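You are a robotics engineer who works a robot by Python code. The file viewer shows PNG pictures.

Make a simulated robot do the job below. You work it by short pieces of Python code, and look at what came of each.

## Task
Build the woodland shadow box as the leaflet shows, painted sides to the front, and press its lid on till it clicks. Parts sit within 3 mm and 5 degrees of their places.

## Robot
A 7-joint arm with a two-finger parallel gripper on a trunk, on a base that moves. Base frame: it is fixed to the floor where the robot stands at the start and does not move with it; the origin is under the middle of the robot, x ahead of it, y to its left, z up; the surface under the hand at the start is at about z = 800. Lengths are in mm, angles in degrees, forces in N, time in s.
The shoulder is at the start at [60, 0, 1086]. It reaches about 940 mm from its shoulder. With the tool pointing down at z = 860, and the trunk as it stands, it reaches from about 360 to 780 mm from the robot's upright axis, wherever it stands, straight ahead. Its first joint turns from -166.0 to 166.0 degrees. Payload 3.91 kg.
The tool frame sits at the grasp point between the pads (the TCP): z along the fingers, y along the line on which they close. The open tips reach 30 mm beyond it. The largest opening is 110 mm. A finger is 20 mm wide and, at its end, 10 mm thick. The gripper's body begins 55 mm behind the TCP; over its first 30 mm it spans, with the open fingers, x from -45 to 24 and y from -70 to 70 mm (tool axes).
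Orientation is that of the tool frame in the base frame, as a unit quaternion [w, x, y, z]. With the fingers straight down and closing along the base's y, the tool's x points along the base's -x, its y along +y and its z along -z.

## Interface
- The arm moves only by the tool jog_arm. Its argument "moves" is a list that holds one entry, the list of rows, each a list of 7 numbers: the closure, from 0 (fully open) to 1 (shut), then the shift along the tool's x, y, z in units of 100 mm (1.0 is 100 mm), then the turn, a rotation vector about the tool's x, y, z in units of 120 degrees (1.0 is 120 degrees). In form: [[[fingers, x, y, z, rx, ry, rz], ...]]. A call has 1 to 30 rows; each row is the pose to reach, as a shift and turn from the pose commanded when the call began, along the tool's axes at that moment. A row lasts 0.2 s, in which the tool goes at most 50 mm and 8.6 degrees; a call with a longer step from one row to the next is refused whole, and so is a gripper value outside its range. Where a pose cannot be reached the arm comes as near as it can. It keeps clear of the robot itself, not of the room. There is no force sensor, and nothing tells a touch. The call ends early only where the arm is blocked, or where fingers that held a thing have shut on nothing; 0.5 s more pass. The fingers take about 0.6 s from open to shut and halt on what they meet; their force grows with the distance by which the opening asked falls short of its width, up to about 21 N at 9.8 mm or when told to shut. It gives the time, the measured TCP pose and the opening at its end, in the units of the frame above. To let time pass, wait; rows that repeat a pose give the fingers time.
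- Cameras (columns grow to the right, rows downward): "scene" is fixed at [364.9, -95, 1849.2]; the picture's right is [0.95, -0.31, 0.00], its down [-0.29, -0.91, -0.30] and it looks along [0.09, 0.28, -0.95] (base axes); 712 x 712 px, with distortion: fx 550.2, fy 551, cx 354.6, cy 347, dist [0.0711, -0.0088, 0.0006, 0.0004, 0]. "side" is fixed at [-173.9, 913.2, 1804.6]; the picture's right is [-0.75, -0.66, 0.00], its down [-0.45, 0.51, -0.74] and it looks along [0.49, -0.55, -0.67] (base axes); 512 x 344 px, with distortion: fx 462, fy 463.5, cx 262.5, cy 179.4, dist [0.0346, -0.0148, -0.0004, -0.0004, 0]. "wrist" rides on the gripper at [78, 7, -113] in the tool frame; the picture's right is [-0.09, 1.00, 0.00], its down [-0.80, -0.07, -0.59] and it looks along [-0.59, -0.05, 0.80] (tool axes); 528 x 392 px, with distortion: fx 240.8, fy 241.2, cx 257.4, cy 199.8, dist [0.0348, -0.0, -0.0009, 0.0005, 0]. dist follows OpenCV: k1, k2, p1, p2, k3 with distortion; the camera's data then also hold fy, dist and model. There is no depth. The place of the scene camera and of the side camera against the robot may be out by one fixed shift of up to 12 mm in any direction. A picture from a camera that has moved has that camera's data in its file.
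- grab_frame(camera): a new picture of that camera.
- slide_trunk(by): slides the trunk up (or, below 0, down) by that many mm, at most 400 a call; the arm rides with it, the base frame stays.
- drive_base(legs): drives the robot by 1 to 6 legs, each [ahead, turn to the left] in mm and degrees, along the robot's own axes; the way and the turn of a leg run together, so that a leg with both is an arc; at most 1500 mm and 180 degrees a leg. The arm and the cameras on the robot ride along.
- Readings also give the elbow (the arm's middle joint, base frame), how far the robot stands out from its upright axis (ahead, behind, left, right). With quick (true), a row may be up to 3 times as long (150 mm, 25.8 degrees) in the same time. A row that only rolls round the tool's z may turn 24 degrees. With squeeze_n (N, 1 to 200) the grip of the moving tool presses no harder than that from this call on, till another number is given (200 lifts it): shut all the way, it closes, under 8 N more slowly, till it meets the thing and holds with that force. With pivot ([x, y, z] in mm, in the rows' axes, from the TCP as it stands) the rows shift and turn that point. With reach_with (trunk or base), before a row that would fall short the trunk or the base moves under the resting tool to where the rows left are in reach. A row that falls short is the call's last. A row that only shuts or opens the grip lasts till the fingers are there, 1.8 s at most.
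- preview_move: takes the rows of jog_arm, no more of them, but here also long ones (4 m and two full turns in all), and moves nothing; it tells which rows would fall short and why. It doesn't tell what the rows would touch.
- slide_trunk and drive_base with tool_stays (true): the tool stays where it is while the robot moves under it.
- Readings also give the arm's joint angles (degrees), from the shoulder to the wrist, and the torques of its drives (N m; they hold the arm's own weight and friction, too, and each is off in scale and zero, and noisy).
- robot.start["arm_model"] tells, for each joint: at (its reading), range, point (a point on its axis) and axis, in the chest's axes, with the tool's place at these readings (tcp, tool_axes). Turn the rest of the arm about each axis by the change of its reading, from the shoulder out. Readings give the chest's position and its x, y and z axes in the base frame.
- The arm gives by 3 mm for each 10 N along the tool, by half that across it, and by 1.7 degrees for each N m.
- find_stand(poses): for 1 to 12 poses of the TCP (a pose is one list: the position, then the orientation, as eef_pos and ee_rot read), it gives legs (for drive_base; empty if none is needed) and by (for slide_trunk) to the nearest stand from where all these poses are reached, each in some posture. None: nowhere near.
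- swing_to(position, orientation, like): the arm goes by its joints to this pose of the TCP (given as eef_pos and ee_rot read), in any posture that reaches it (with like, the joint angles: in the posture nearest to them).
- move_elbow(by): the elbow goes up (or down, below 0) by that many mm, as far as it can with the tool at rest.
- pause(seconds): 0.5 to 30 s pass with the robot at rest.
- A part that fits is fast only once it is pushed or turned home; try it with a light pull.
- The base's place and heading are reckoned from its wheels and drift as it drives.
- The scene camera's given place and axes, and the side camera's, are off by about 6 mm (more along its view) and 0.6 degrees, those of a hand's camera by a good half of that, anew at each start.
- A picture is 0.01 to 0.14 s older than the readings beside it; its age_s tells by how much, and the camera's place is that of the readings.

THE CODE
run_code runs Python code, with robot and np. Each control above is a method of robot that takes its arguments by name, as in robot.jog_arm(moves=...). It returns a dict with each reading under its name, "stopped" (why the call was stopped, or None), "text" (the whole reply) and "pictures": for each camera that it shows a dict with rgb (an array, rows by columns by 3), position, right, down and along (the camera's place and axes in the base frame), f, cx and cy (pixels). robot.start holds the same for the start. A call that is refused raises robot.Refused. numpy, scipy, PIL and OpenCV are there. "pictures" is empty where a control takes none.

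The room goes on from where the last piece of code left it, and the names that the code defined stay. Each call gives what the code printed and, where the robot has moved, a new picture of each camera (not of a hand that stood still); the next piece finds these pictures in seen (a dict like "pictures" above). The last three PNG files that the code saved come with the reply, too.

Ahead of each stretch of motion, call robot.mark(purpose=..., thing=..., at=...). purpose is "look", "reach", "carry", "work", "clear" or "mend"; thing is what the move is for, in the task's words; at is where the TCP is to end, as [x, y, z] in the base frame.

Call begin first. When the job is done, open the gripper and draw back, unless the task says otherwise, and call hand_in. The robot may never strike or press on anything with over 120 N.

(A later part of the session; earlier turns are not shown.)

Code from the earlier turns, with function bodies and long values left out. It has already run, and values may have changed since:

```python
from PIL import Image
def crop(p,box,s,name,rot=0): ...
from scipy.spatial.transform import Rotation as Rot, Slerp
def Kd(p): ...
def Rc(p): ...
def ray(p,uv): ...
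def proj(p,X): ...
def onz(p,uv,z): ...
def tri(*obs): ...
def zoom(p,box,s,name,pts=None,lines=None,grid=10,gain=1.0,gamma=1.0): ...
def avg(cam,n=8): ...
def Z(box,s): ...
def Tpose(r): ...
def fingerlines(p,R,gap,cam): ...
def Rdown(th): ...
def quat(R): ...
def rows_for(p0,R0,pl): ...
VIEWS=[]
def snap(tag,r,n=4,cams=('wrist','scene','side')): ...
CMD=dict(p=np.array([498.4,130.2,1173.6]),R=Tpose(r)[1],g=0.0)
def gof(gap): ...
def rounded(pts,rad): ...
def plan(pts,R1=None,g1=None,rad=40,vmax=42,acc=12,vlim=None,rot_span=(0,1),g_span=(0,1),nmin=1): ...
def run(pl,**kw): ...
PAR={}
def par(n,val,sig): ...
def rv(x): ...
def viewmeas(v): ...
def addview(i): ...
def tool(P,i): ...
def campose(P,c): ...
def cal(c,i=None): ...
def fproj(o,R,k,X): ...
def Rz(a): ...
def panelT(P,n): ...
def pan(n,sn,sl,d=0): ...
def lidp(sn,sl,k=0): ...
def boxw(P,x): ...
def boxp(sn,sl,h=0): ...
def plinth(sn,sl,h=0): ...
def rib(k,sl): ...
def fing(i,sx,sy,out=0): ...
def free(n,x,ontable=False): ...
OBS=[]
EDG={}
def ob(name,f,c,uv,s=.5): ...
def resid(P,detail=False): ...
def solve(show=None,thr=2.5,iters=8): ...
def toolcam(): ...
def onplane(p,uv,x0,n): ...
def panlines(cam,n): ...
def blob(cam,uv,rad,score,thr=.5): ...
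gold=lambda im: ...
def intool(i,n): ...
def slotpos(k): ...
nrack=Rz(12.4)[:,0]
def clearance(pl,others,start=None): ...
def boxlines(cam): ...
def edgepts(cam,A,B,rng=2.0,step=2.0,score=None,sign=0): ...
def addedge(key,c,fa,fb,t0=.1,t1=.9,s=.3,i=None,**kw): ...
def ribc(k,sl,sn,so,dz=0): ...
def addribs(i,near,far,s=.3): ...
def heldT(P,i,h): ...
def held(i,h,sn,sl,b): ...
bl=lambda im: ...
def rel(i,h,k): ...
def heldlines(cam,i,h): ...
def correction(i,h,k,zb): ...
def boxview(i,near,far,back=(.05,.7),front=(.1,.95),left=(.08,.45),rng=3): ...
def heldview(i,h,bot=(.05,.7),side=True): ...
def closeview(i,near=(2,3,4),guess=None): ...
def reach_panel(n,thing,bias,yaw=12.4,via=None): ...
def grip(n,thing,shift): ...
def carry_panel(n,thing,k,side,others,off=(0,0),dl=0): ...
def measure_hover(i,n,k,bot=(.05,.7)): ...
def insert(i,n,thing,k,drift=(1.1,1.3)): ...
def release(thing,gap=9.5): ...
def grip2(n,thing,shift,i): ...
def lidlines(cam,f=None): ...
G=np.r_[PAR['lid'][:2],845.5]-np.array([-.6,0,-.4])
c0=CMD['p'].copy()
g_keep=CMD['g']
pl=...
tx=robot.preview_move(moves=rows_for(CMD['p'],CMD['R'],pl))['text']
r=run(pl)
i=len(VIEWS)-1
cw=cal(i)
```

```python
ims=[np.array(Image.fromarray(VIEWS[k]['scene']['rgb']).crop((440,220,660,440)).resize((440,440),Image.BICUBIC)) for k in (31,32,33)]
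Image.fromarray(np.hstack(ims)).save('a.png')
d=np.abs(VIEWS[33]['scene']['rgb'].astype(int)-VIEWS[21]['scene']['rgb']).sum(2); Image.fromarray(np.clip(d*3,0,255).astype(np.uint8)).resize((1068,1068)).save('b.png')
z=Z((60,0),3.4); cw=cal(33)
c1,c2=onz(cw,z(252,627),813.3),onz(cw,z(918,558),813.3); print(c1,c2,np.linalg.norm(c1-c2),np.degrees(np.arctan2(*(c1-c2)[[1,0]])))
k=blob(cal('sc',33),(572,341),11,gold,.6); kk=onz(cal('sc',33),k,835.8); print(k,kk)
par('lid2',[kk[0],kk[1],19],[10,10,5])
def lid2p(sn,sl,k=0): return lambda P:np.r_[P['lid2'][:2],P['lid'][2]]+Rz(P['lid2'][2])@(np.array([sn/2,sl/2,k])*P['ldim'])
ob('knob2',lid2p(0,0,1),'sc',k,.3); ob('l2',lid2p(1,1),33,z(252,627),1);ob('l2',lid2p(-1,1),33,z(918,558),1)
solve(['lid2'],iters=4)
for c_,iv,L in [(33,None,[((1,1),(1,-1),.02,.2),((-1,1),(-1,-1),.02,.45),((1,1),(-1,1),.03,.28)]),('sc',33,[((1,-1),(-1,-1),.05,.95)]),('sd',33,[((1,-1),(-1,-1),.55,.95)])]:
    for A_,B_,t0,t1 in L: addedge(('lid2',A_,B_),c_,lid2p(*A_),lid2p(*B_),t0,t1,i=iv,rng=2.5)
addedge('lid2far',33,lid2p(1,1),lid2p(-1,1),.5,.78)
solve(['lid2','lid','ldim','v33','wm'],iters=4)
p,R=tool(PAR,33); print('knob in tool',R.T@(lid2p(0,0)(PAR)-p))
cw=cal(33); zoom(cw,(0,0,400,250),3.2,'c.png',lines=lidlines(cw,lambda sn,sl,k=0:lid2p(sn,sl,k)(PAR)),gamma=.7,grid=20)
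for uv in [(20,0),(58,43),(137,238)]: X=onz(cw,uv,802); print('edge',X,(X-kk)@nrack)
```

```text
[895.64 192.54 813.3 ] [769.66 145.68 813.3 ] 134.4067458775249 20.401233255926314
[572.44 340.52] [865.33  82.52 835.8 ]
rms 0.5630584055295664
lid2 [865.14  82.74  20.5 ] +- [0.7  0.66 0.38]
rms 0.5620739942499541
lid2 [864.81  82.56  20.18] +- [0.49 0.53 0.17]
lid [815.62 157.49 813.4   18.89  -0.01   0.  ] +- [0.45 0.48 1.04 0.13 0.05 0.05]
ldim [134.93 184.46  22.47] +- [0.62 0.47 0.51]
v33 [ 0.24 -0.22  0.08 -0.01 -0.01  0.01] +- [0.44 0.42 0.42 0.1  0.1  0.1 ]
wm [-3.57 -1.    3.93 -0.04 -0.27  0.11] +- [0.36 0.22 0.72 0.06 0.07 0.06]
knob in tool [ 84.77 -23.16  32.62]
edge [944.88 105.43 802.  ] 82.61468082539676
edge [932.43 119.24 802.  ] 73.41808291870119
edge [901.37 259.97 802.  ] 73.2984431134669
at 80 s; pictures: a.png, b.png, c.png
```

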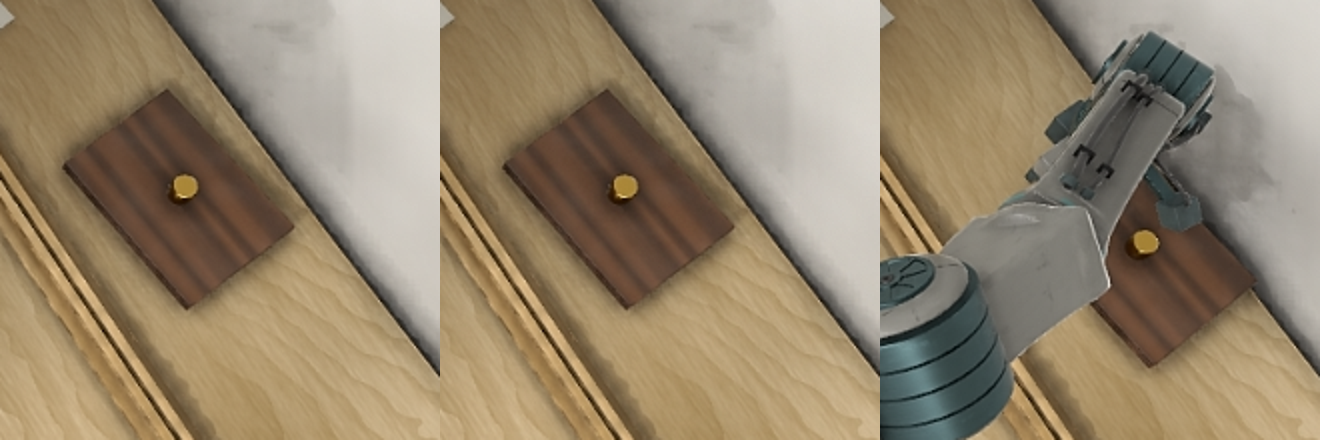

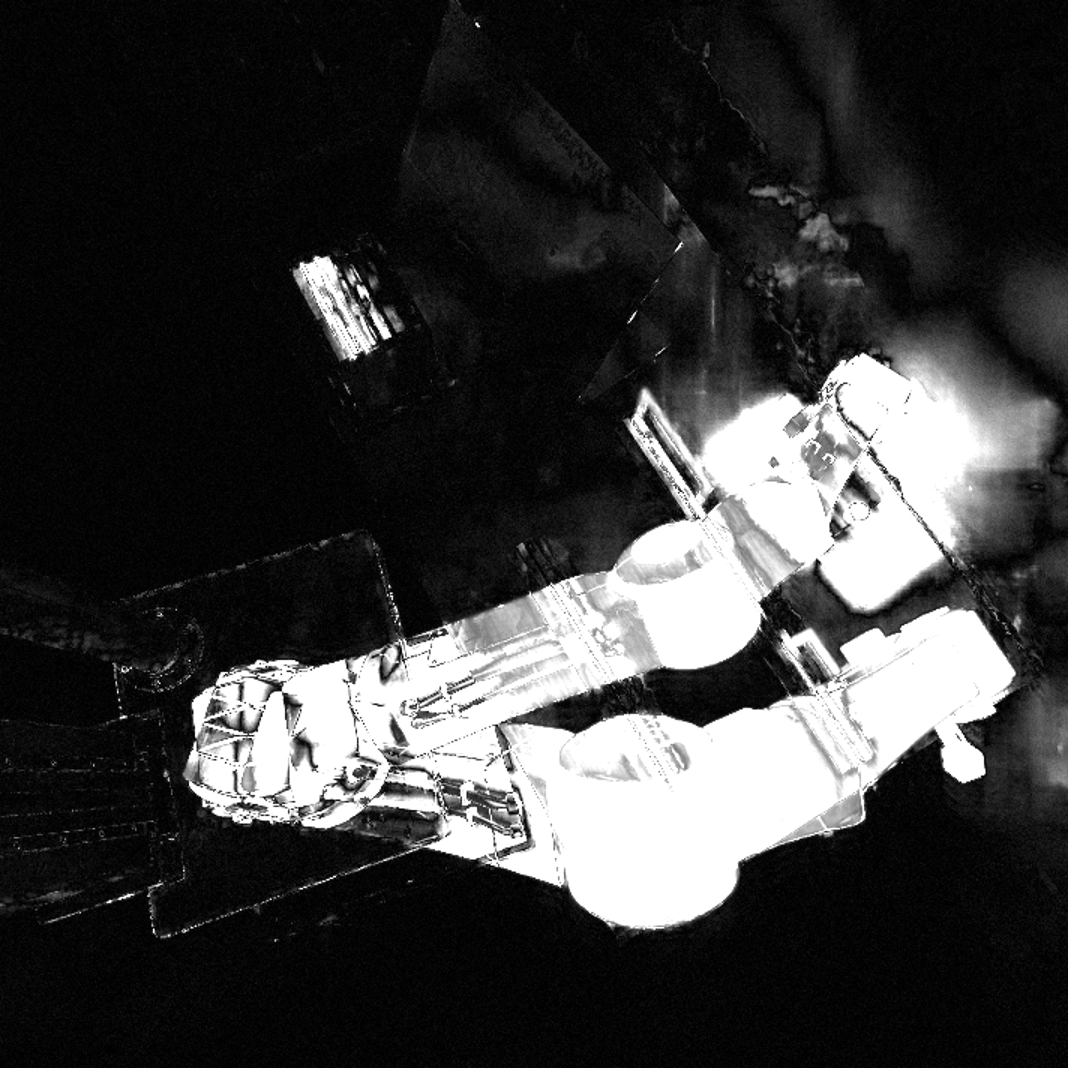

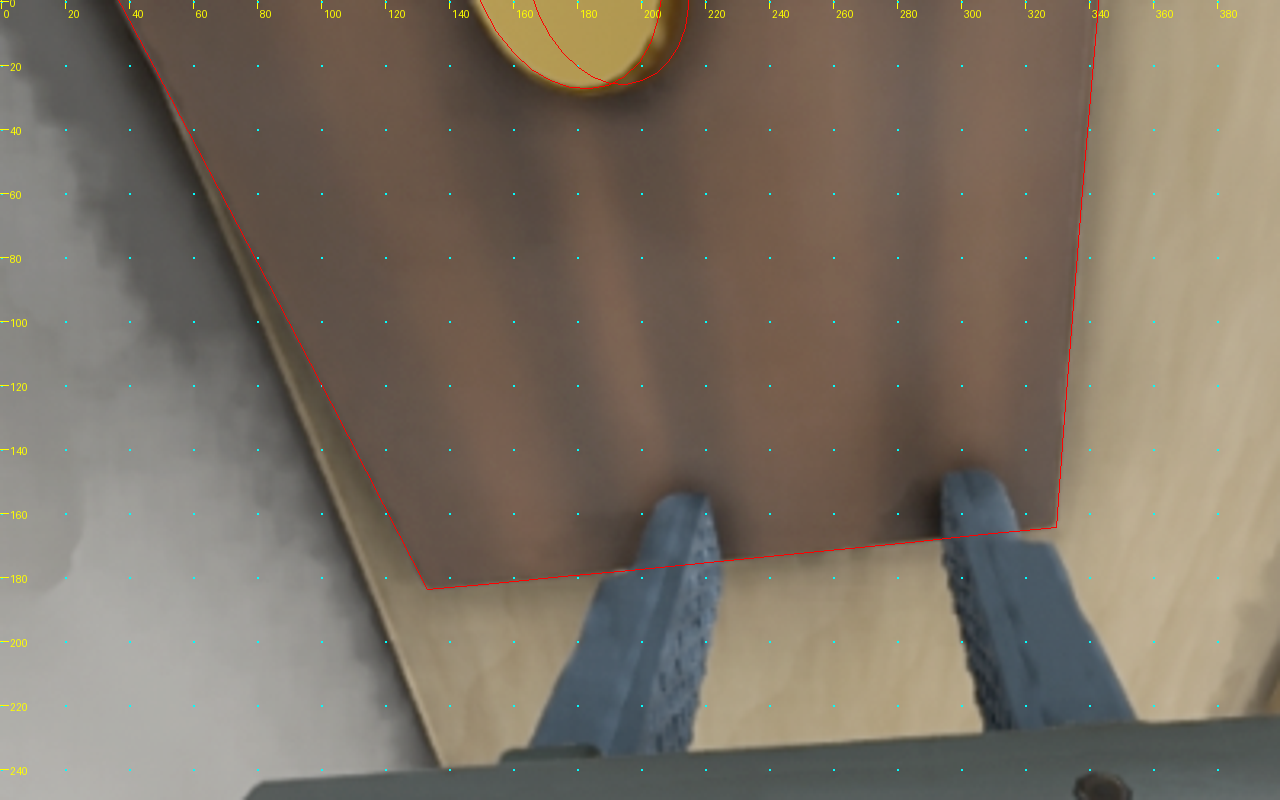

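```python
zoom(cal('sc',33),(540,400,712,712),3.6,'a.png',grid=20)
zoom(cal('sd',33),(130,0,400,170),4.6,'b.png',grid=20)
zoom(cal('sc',33),(500,220,650,410),5.5,'c.png',grid=20,gamma=.8)
G2=CMD['p']+np.r_[(lid2p(0,0)(PAR)-tool(PAR,33)[0])[:2],-1.3]; R2=Rdown(180+20.2); print(G2)
print(robot.preview_move(moves=rows_for(CMD['p'],CMD['R'],[(CMD['g'],G2,R2),(CMD['g'],G2+[0,0,40],R2)]))['text'])
```

```text
[865.57  84.53 844.6 ]
every row is in reach
at 80 s; pictures: scene, wrist, side, a.png, b.png, c.png
```

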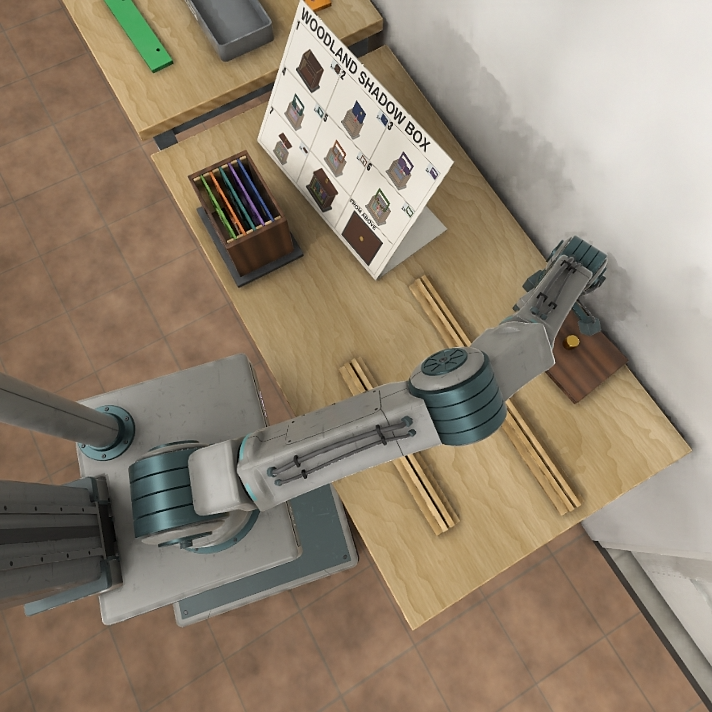

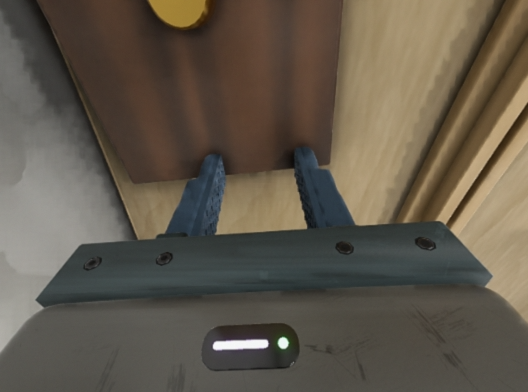

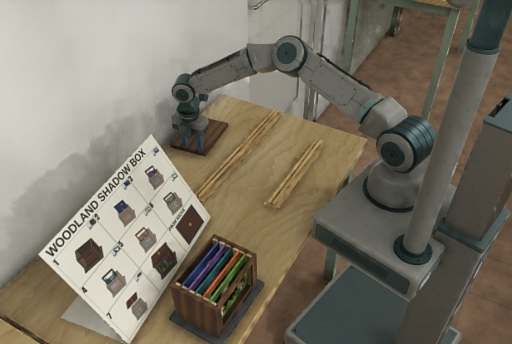

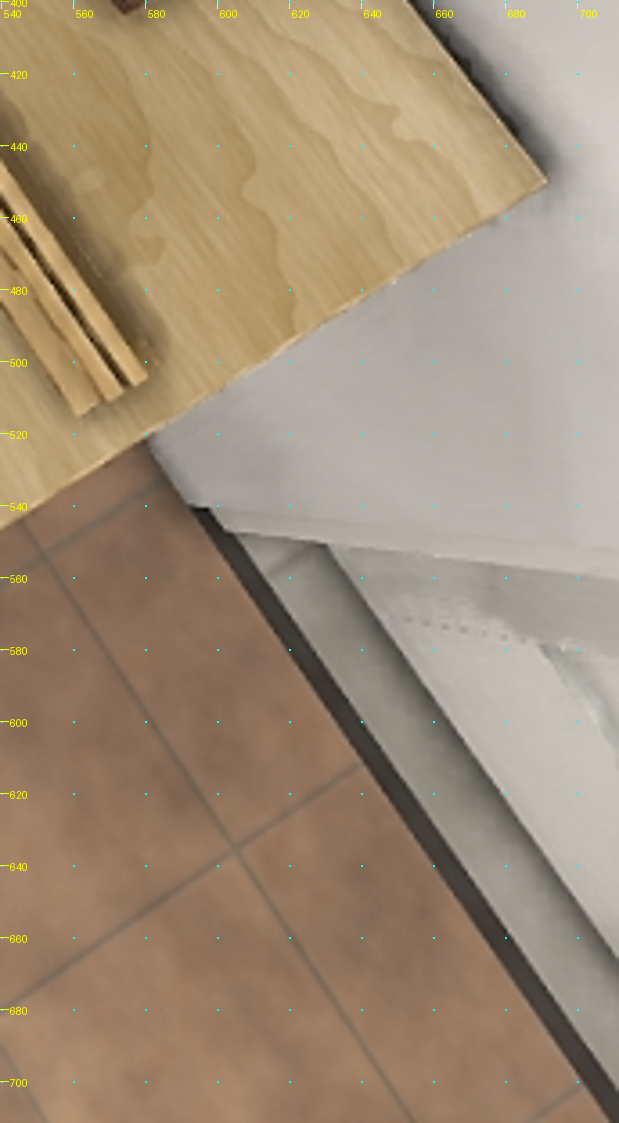

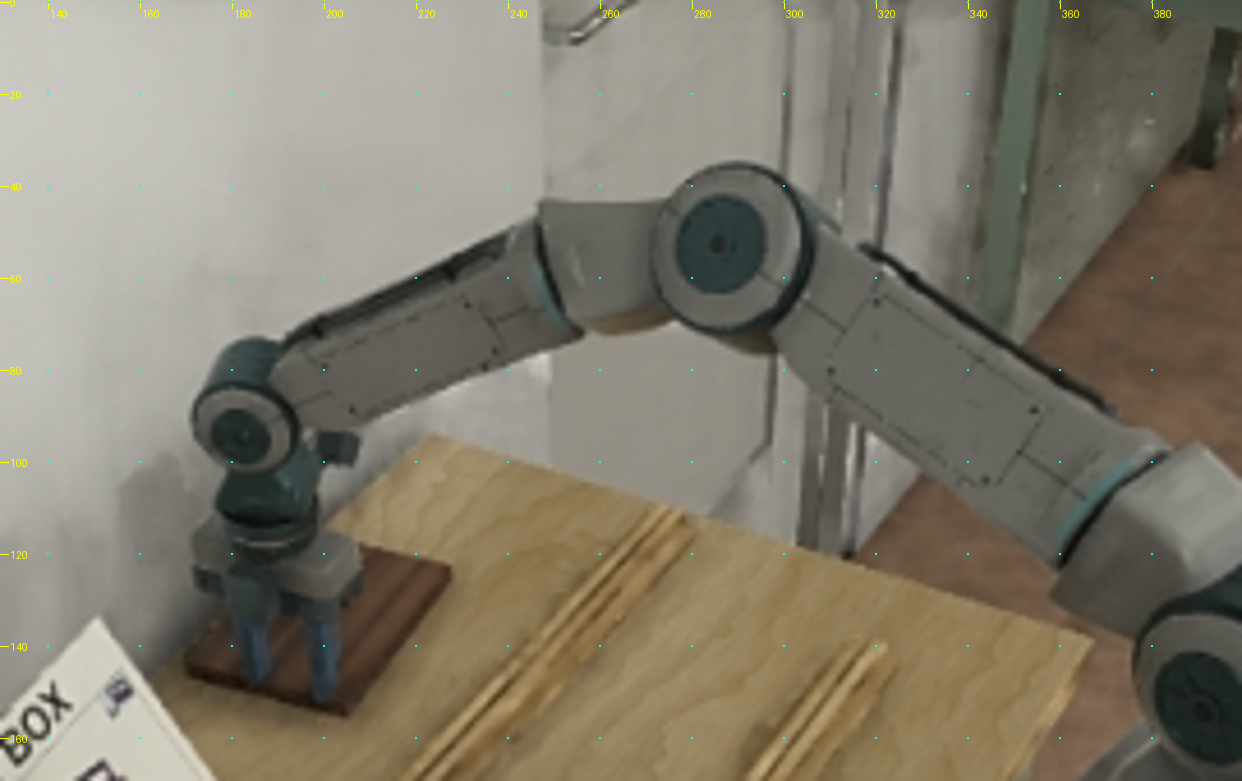

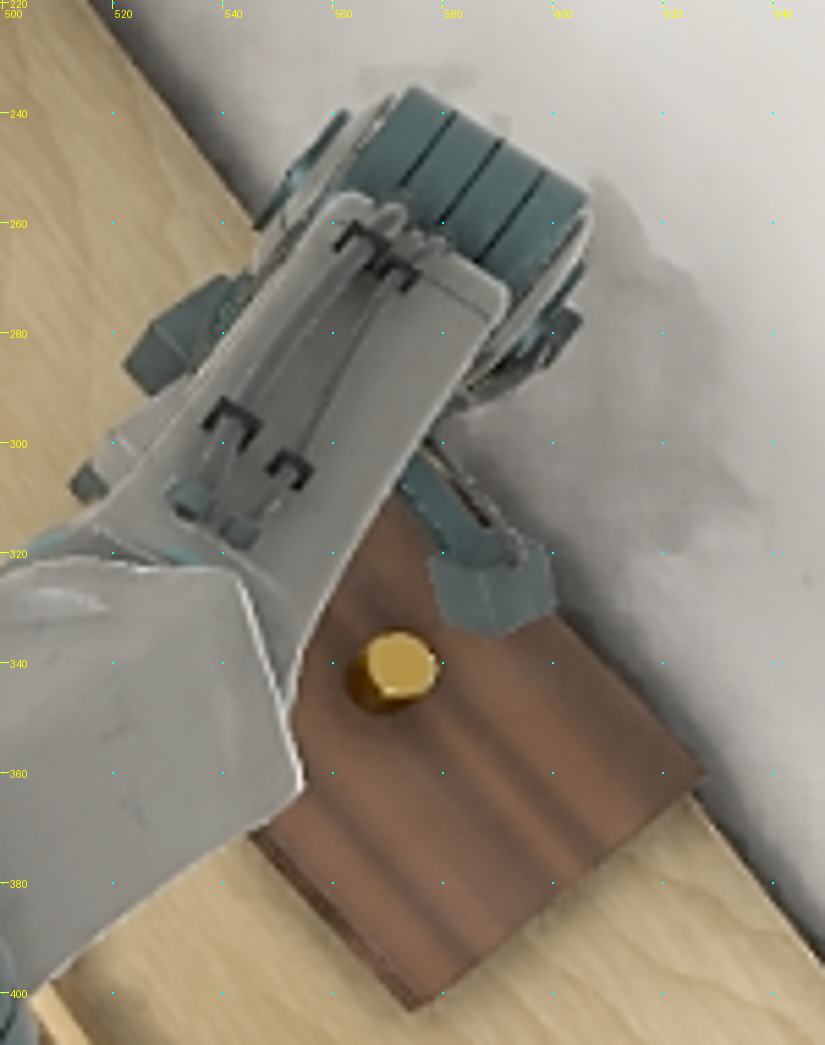

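```python
z=Z((540,400),3.6); kk=lid2p(0,0)(PAR)
wall=[(onz(cal('sc'),z(*uv),0)-kk)@nrack for uv in [(150,450),(170,478),(188,503)]]; print('wall from knob',wall)
assert min(wall)>74
c0=CMD['p'].copy()
pl=plan([c0+[0,0,36],G2+[0,0,40],G2],R2,rad=[(26,40),(35,16)],vmax=22,acc=7,rot_span=(.15,.7),vlim=lambda s,p:10 if np.linalg.norm(p-G2)<26 else 99)
robot.mark(purpose='mend',thing='lid',at=G2.tolist())
r=run(pl); snap('at lid 2',r); i=len(VIEWS)-1; addview(i); print(i)
f2=lambda sn,sl,k=0:lid2p(sn,sl,k)(PAR)
cw=cal(i); zoom(cw,(60,0,440,250),3.4,'a.png',lines=lidlines(cw,f2),gamma=.7,grid=20)
zoom(cw,(200,130,320,230),9,'b.png',lines=lidlines(cw,f2),gamma=.7)
```

```text
wall from knob [np.float64(88.95504179367303), np.float64(89.73951462627949), np.float64(90.5322000916553)]
rows 11 stopped None t 82.4 cmd [865.57  84.53 844.6 ] meas-cmd [-0.17 -2.03  0.4 ] rot [ 0.09 -0.07 -0.25] gap 44.7
  q [6.5, 76.1, 38.9, 44.6, -40.8, 69.0, -88.3] tau [-0.12, -26.93, 3.1, -5.71, 0.0, -0.41, 0.12] chest [107.3, 1.9, 1086.7]
34
at 82 s; pictures: scene, wrist, side, a.png, b.png
```

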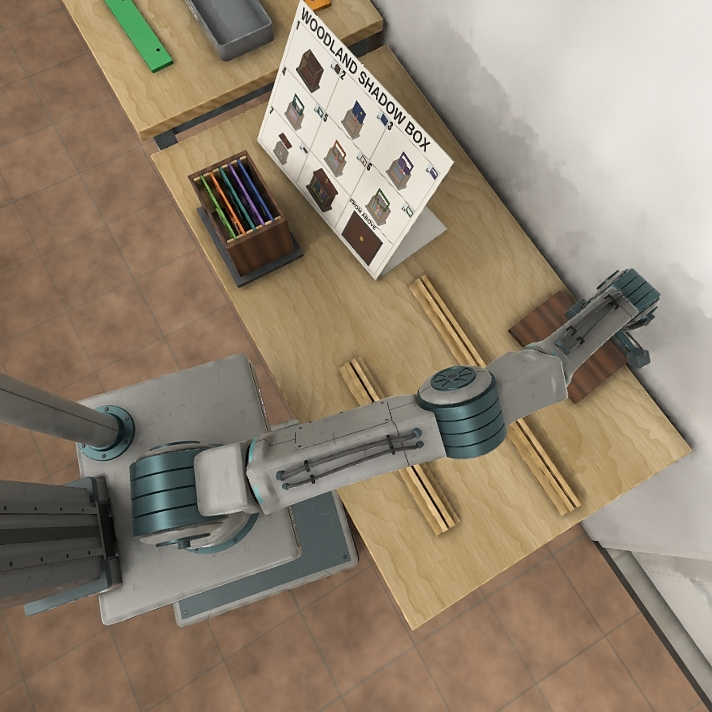

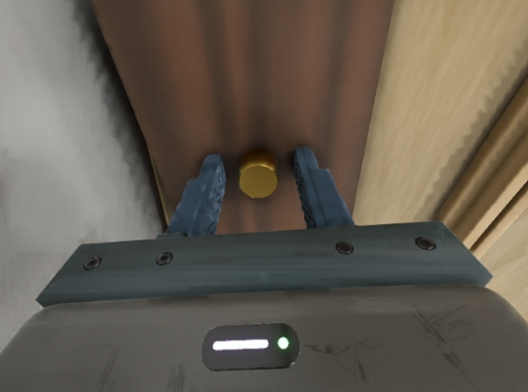

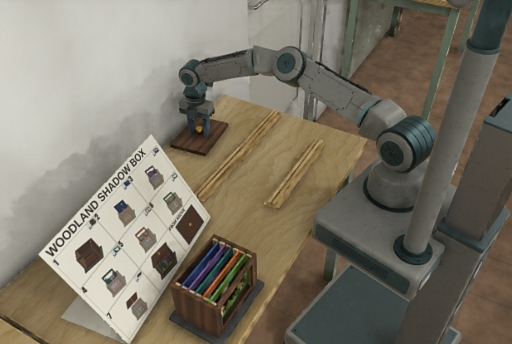

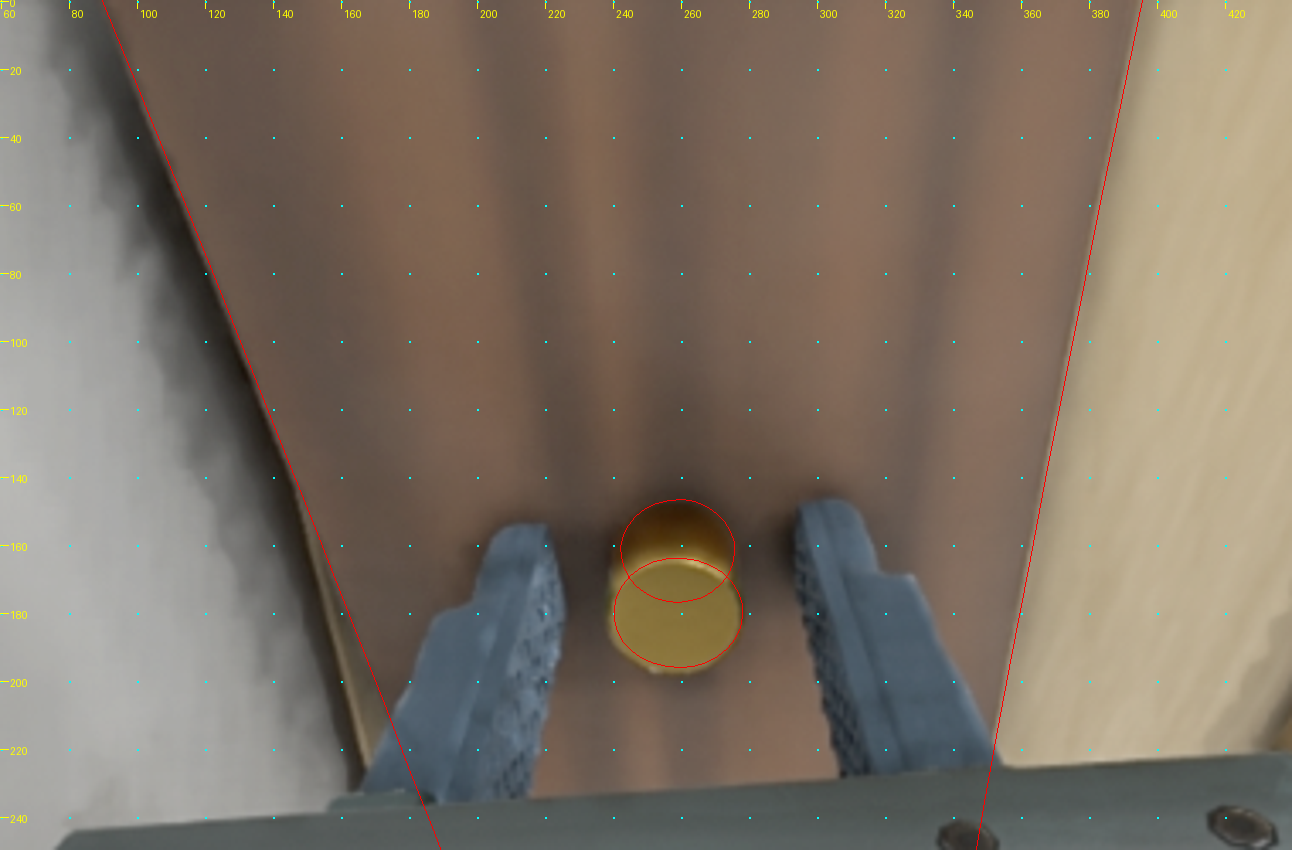

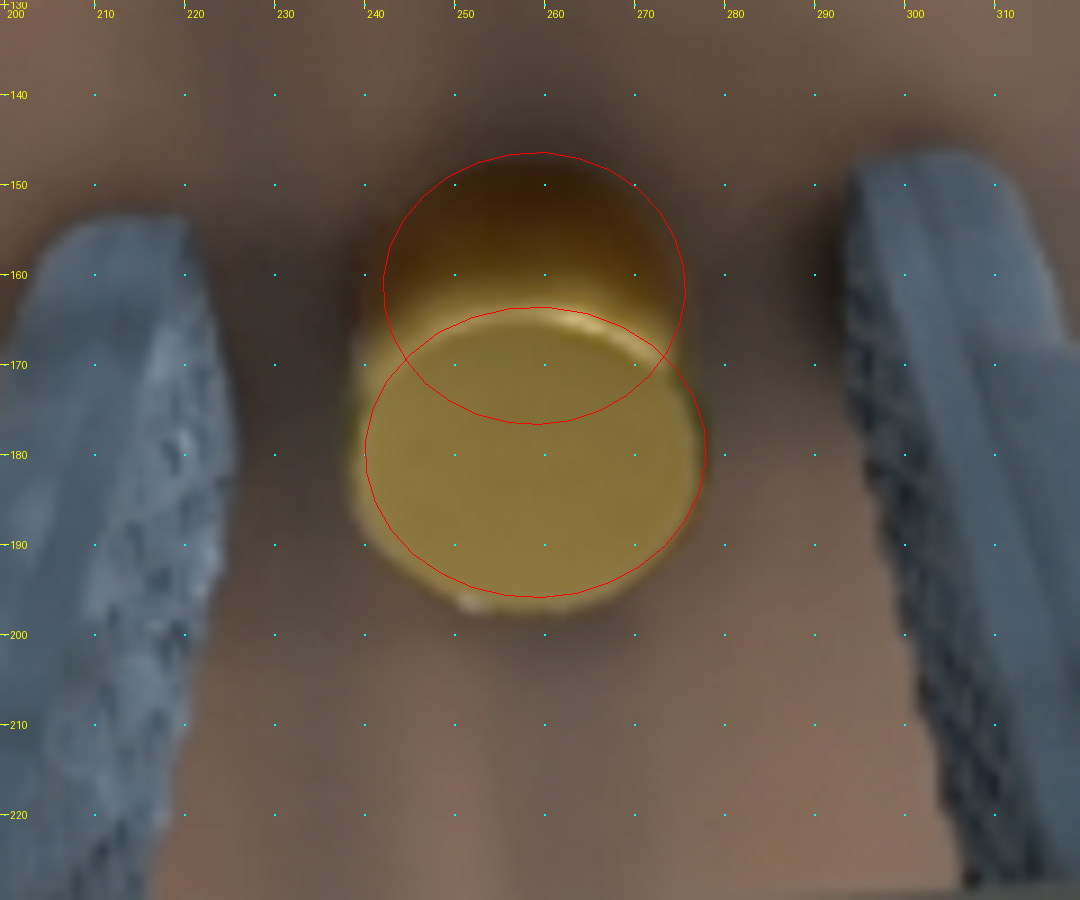

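```python
z=Z((200,130),9)
ob('knob2',lid2p(0,0,1),34,z(529,464),.4)
addedge('l2b',34,lid2p(1,-1),lid2p(1,1),.12,.65);addedge('l2f',34,lid2p(-1,-1),lid2p(-1,1),.12,.7)
addedge('l2L','sc',lid2p(1,1),lid2p(-1,1),.1,.95,i=34); addedge('l2R','sc',lid2p(1,-1),lid2p(-1,-1),.1,.95,i=34)
solve(['lid2','lid','ldim','v34','wm','box'],iters=4)
p,R=tool(PAR,34); LT=R.T@(lid2p(0,0)(PAR)-p); LR=np.degrees(Rot.from_matrix(R.T@Rz(PAR['lid2'][2])@Rdown(180)).as_rotvec()); print('lid in tool',LT,LR)
robot.mark(purpose='reach',thing='lid',at=CMD['p'].tolist())
r=run([(1.0,CMD['p'],CMD['R'])]); snap('lid gripped',r); addview(35)
cw=cal(35); cw.update({k:cal(34)[k] for k in ('position','right','down','along')})
zoom(cw,(60,0,440,250),3.4,'a.png',lines=lidlines(cw,f2),gamma=.7,grid=20)
zoom(cw,(200,130,320,230),9,'b.png',lines=lidlines(cw,f2),gamma=.7)
```

```text
rms 0.5607467916582681
lid2 [865.02  82.82  20.2 ] +- [0.36 0.46 0.12]
lid [815.72 157.54 813.2   18.89  -0.01   0.  ] +- [0.41 0.46 0.99 0.13 0.05 0.05]
ldim [135.18 184.75  22.59] +- [0.57 0.39 0.49]
v34 [-0.22 -0.2  -0.09  0.    0.03  0.01] +- [0.36 0.37 0.35 0.09 0.09 0.09]
wm [-3.55 -1.03  3.94 -0.05 -0.28  0.11] +- [0.35 0.21 0.72 0.06 0.07 0.06]
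box [336.98 508.18 936.17  11.48] +- [0.22 0.33 0.75 0.07]
lid in tool [-0.05 -0.31 32.19] [ 0.03  0.07 -0.25]
rows 1 stopped None t 83.5 cmd [865.57  84.53 844.6 ] meas-cmd [ 0.03 -1.93  0.6 ] rot [ 0.19 -0.13 -0.25] gap 21.8
  q [6.5, 76.1, 38.9, 44.7, -40.8, 68.9, -88.2] tau [-0.4, -26.15, 2.95, -5.75, -0.04, -0.24, 0.1] chest [107.3, 1.9, 1086.6]
at 84 s; pictures: scene, wrist, side, a.png, b.png
```

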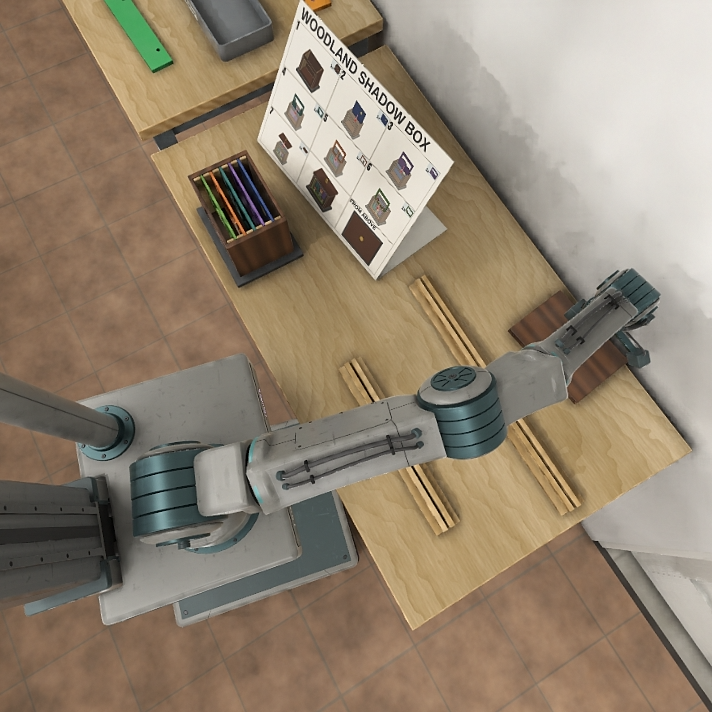

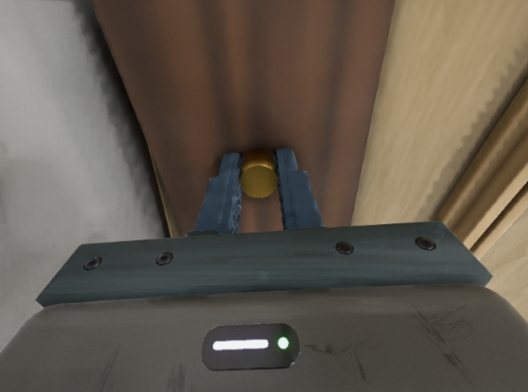

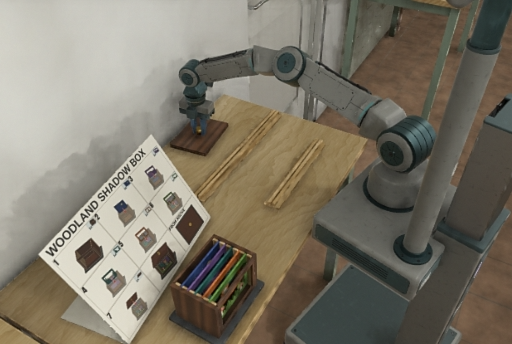

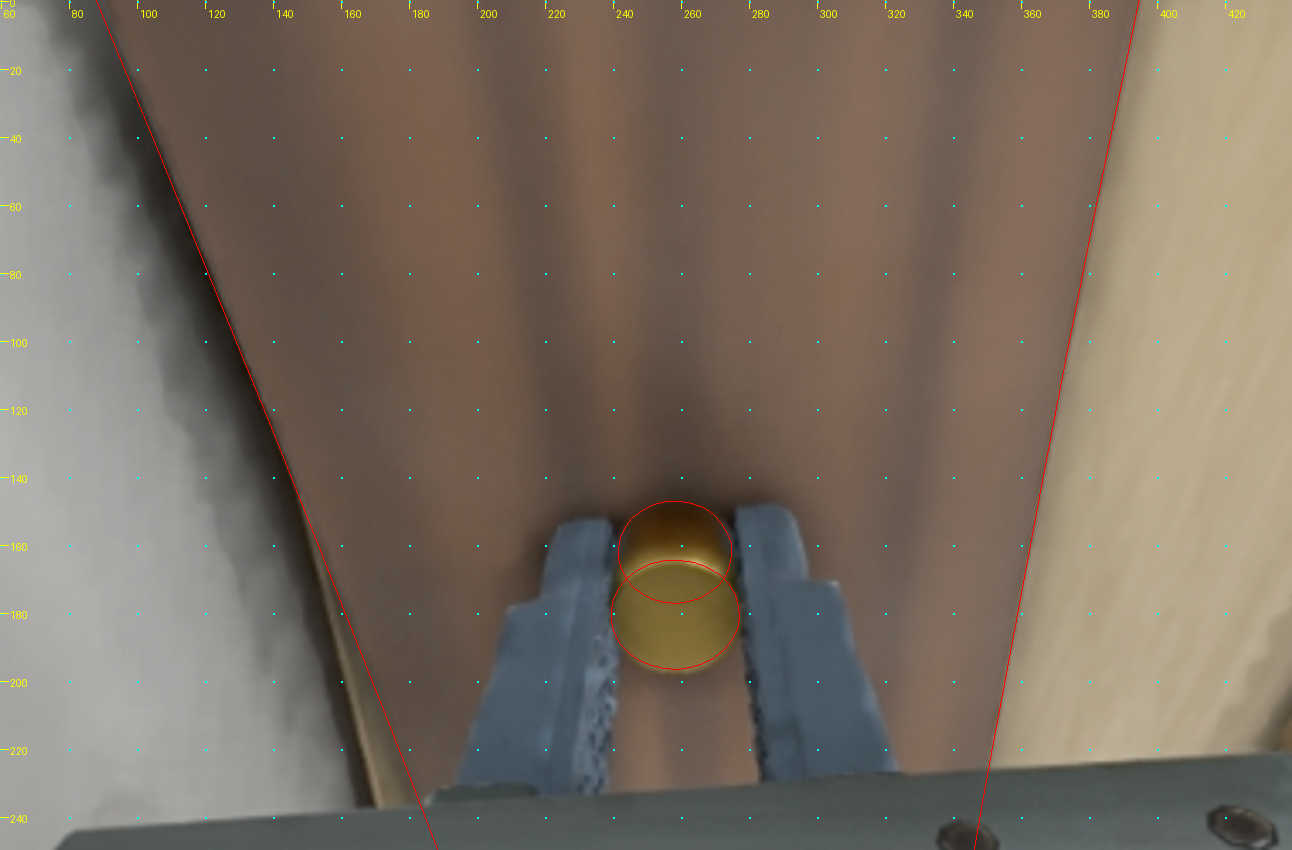

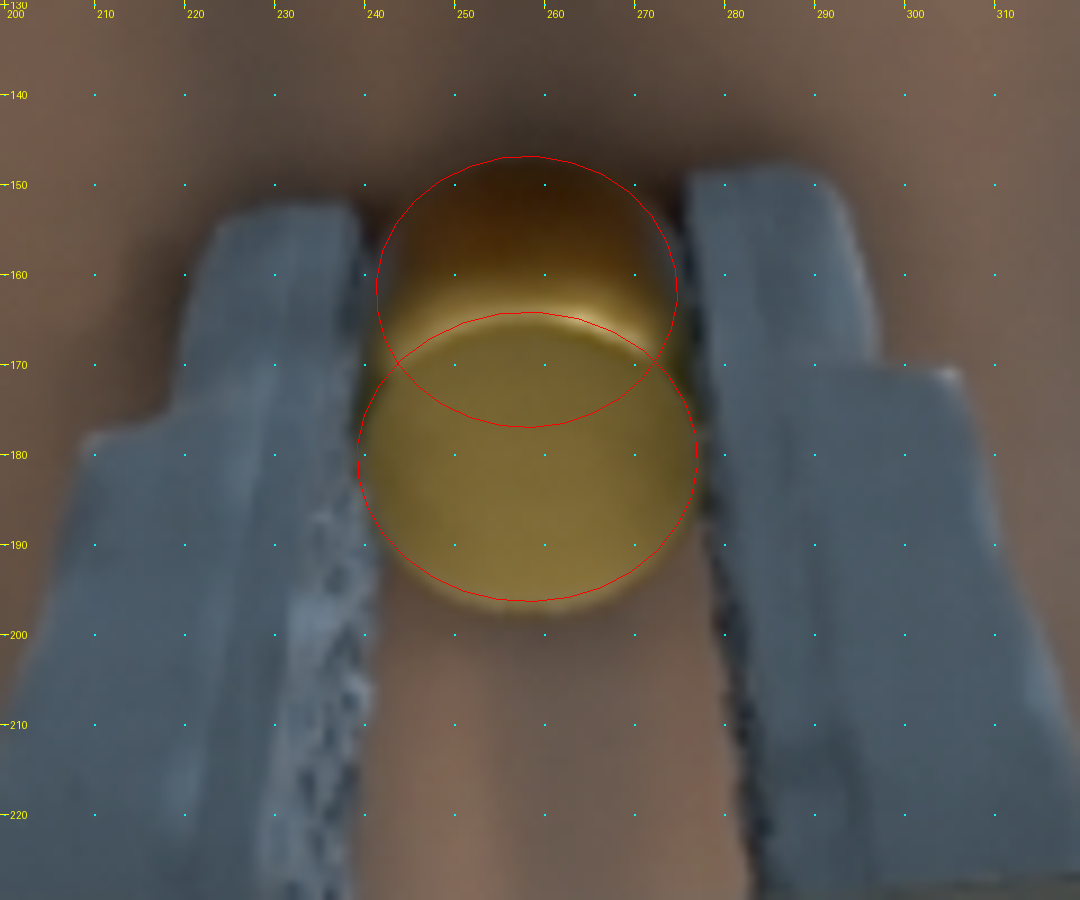

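```python
T=np.r_[PAR['box'][:2],989.5]-np.array([-.9,-.4,-.7]); c0=CMD['p'].copy(); RL=Rdown(180+11.48-.25)
pl=plan([c0+[-4,-1,55],[600,165,1008],T+[0,0,24],T],RL,rad=[(38,70),130,(70,20)],rot_span=(.1,.8),vmax=40,acc=8,vlim=lambda s,p:12 if s<20 else (10 if np.linalg.norm(p-T)<15 else 99))
m_=np.array([.939,.344,0]);t_=np.array([-.344,.939,0])
LP=np.array([PAR['lfBR']+(PAR['lfTR']-PAR['lfBR'])*u+t_*w_ for u in np.linspace(0,1,40) for w_ in np.linspace(0,416,50)])
def cl_(p,R):
    d=(LP-p)@R; e=np.maximum(np.abs(d-[0,0,38])-[92.5,67.5,7],0); return np.linalg.norm(e,axis=1).min()
print(len(pl),'leaflet clearance',min(cl_(p,R) for g,p,R in pl))
tx=robot.preview_move(moves=rows_for(CMD['p'],CMD['R'],pl))['text']; print(tx); assert 'every row' in tx and min(cl_(p,R) for g,p,R in pl)>25
robot.mark(purpose='carry',thing='lid',at=T.tolist())
r=run(pl); snap('lid over box',r); addview(36)
par('hlid',[0,-.15,32.2,0,0,-.25],[.4,.3,.5,.4,.6,1]); par('lth',12,2)
def hl(i,sn,sl,k=0,b=0,h='hlid'):
    def f(P):
        o,R=heldT(P,i,h); return o+R@(np.array([sn/2,sl/2,k])*P['ldim']-[0,0,b*P['lth'][0]])
    return f
def hlidlines(cam,i,h='hlid'):
    return lidlines(cam,lambda sn,sl,k=0:hl(i,sn,sl,k,0,h)(PAR))+lidlines(cam,lambda sn,sl,k=0:hl(i,sn,sl,k,1,h)(PAR))[:1]
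cw=cal(36); zoom(cw,(0,0,440,260),3,'a.png',lines=hlidlines(cw,36)[:3],gamma=.8,grid=20)
c_=cal('sd');zoom(c_,(150,205,280,344),8,'b.png',gamma=.7,lines=hlidlines(c_,36))
c_=cal('sc');zoom(c_,(170,120,320,300),6,'c.png',gamma=.7,lines=hlidlines(c_,36))
```

```text
26 leaflet clearance 41.16448255924545
every row is in reach
rows 26 stopped None t 89.2 cmd [337.88 508.58 990.2 ] meas-cmd [-1.08  0.22 -2.7 ] rot [-0.13 -0.34  0.38] gap 21.8
  q [-39.9, 41.4, 46.0, 95.8, -34.5, 57.8, -3.8] tau [-0.38, -20.25, 4.43, -7.33, 0.01, -0.02, 0.05] chest [107.4, 2.4, 1086.0]
at 89 s; pictures: scene, wrist, side, a.png, b.png, c.png
```

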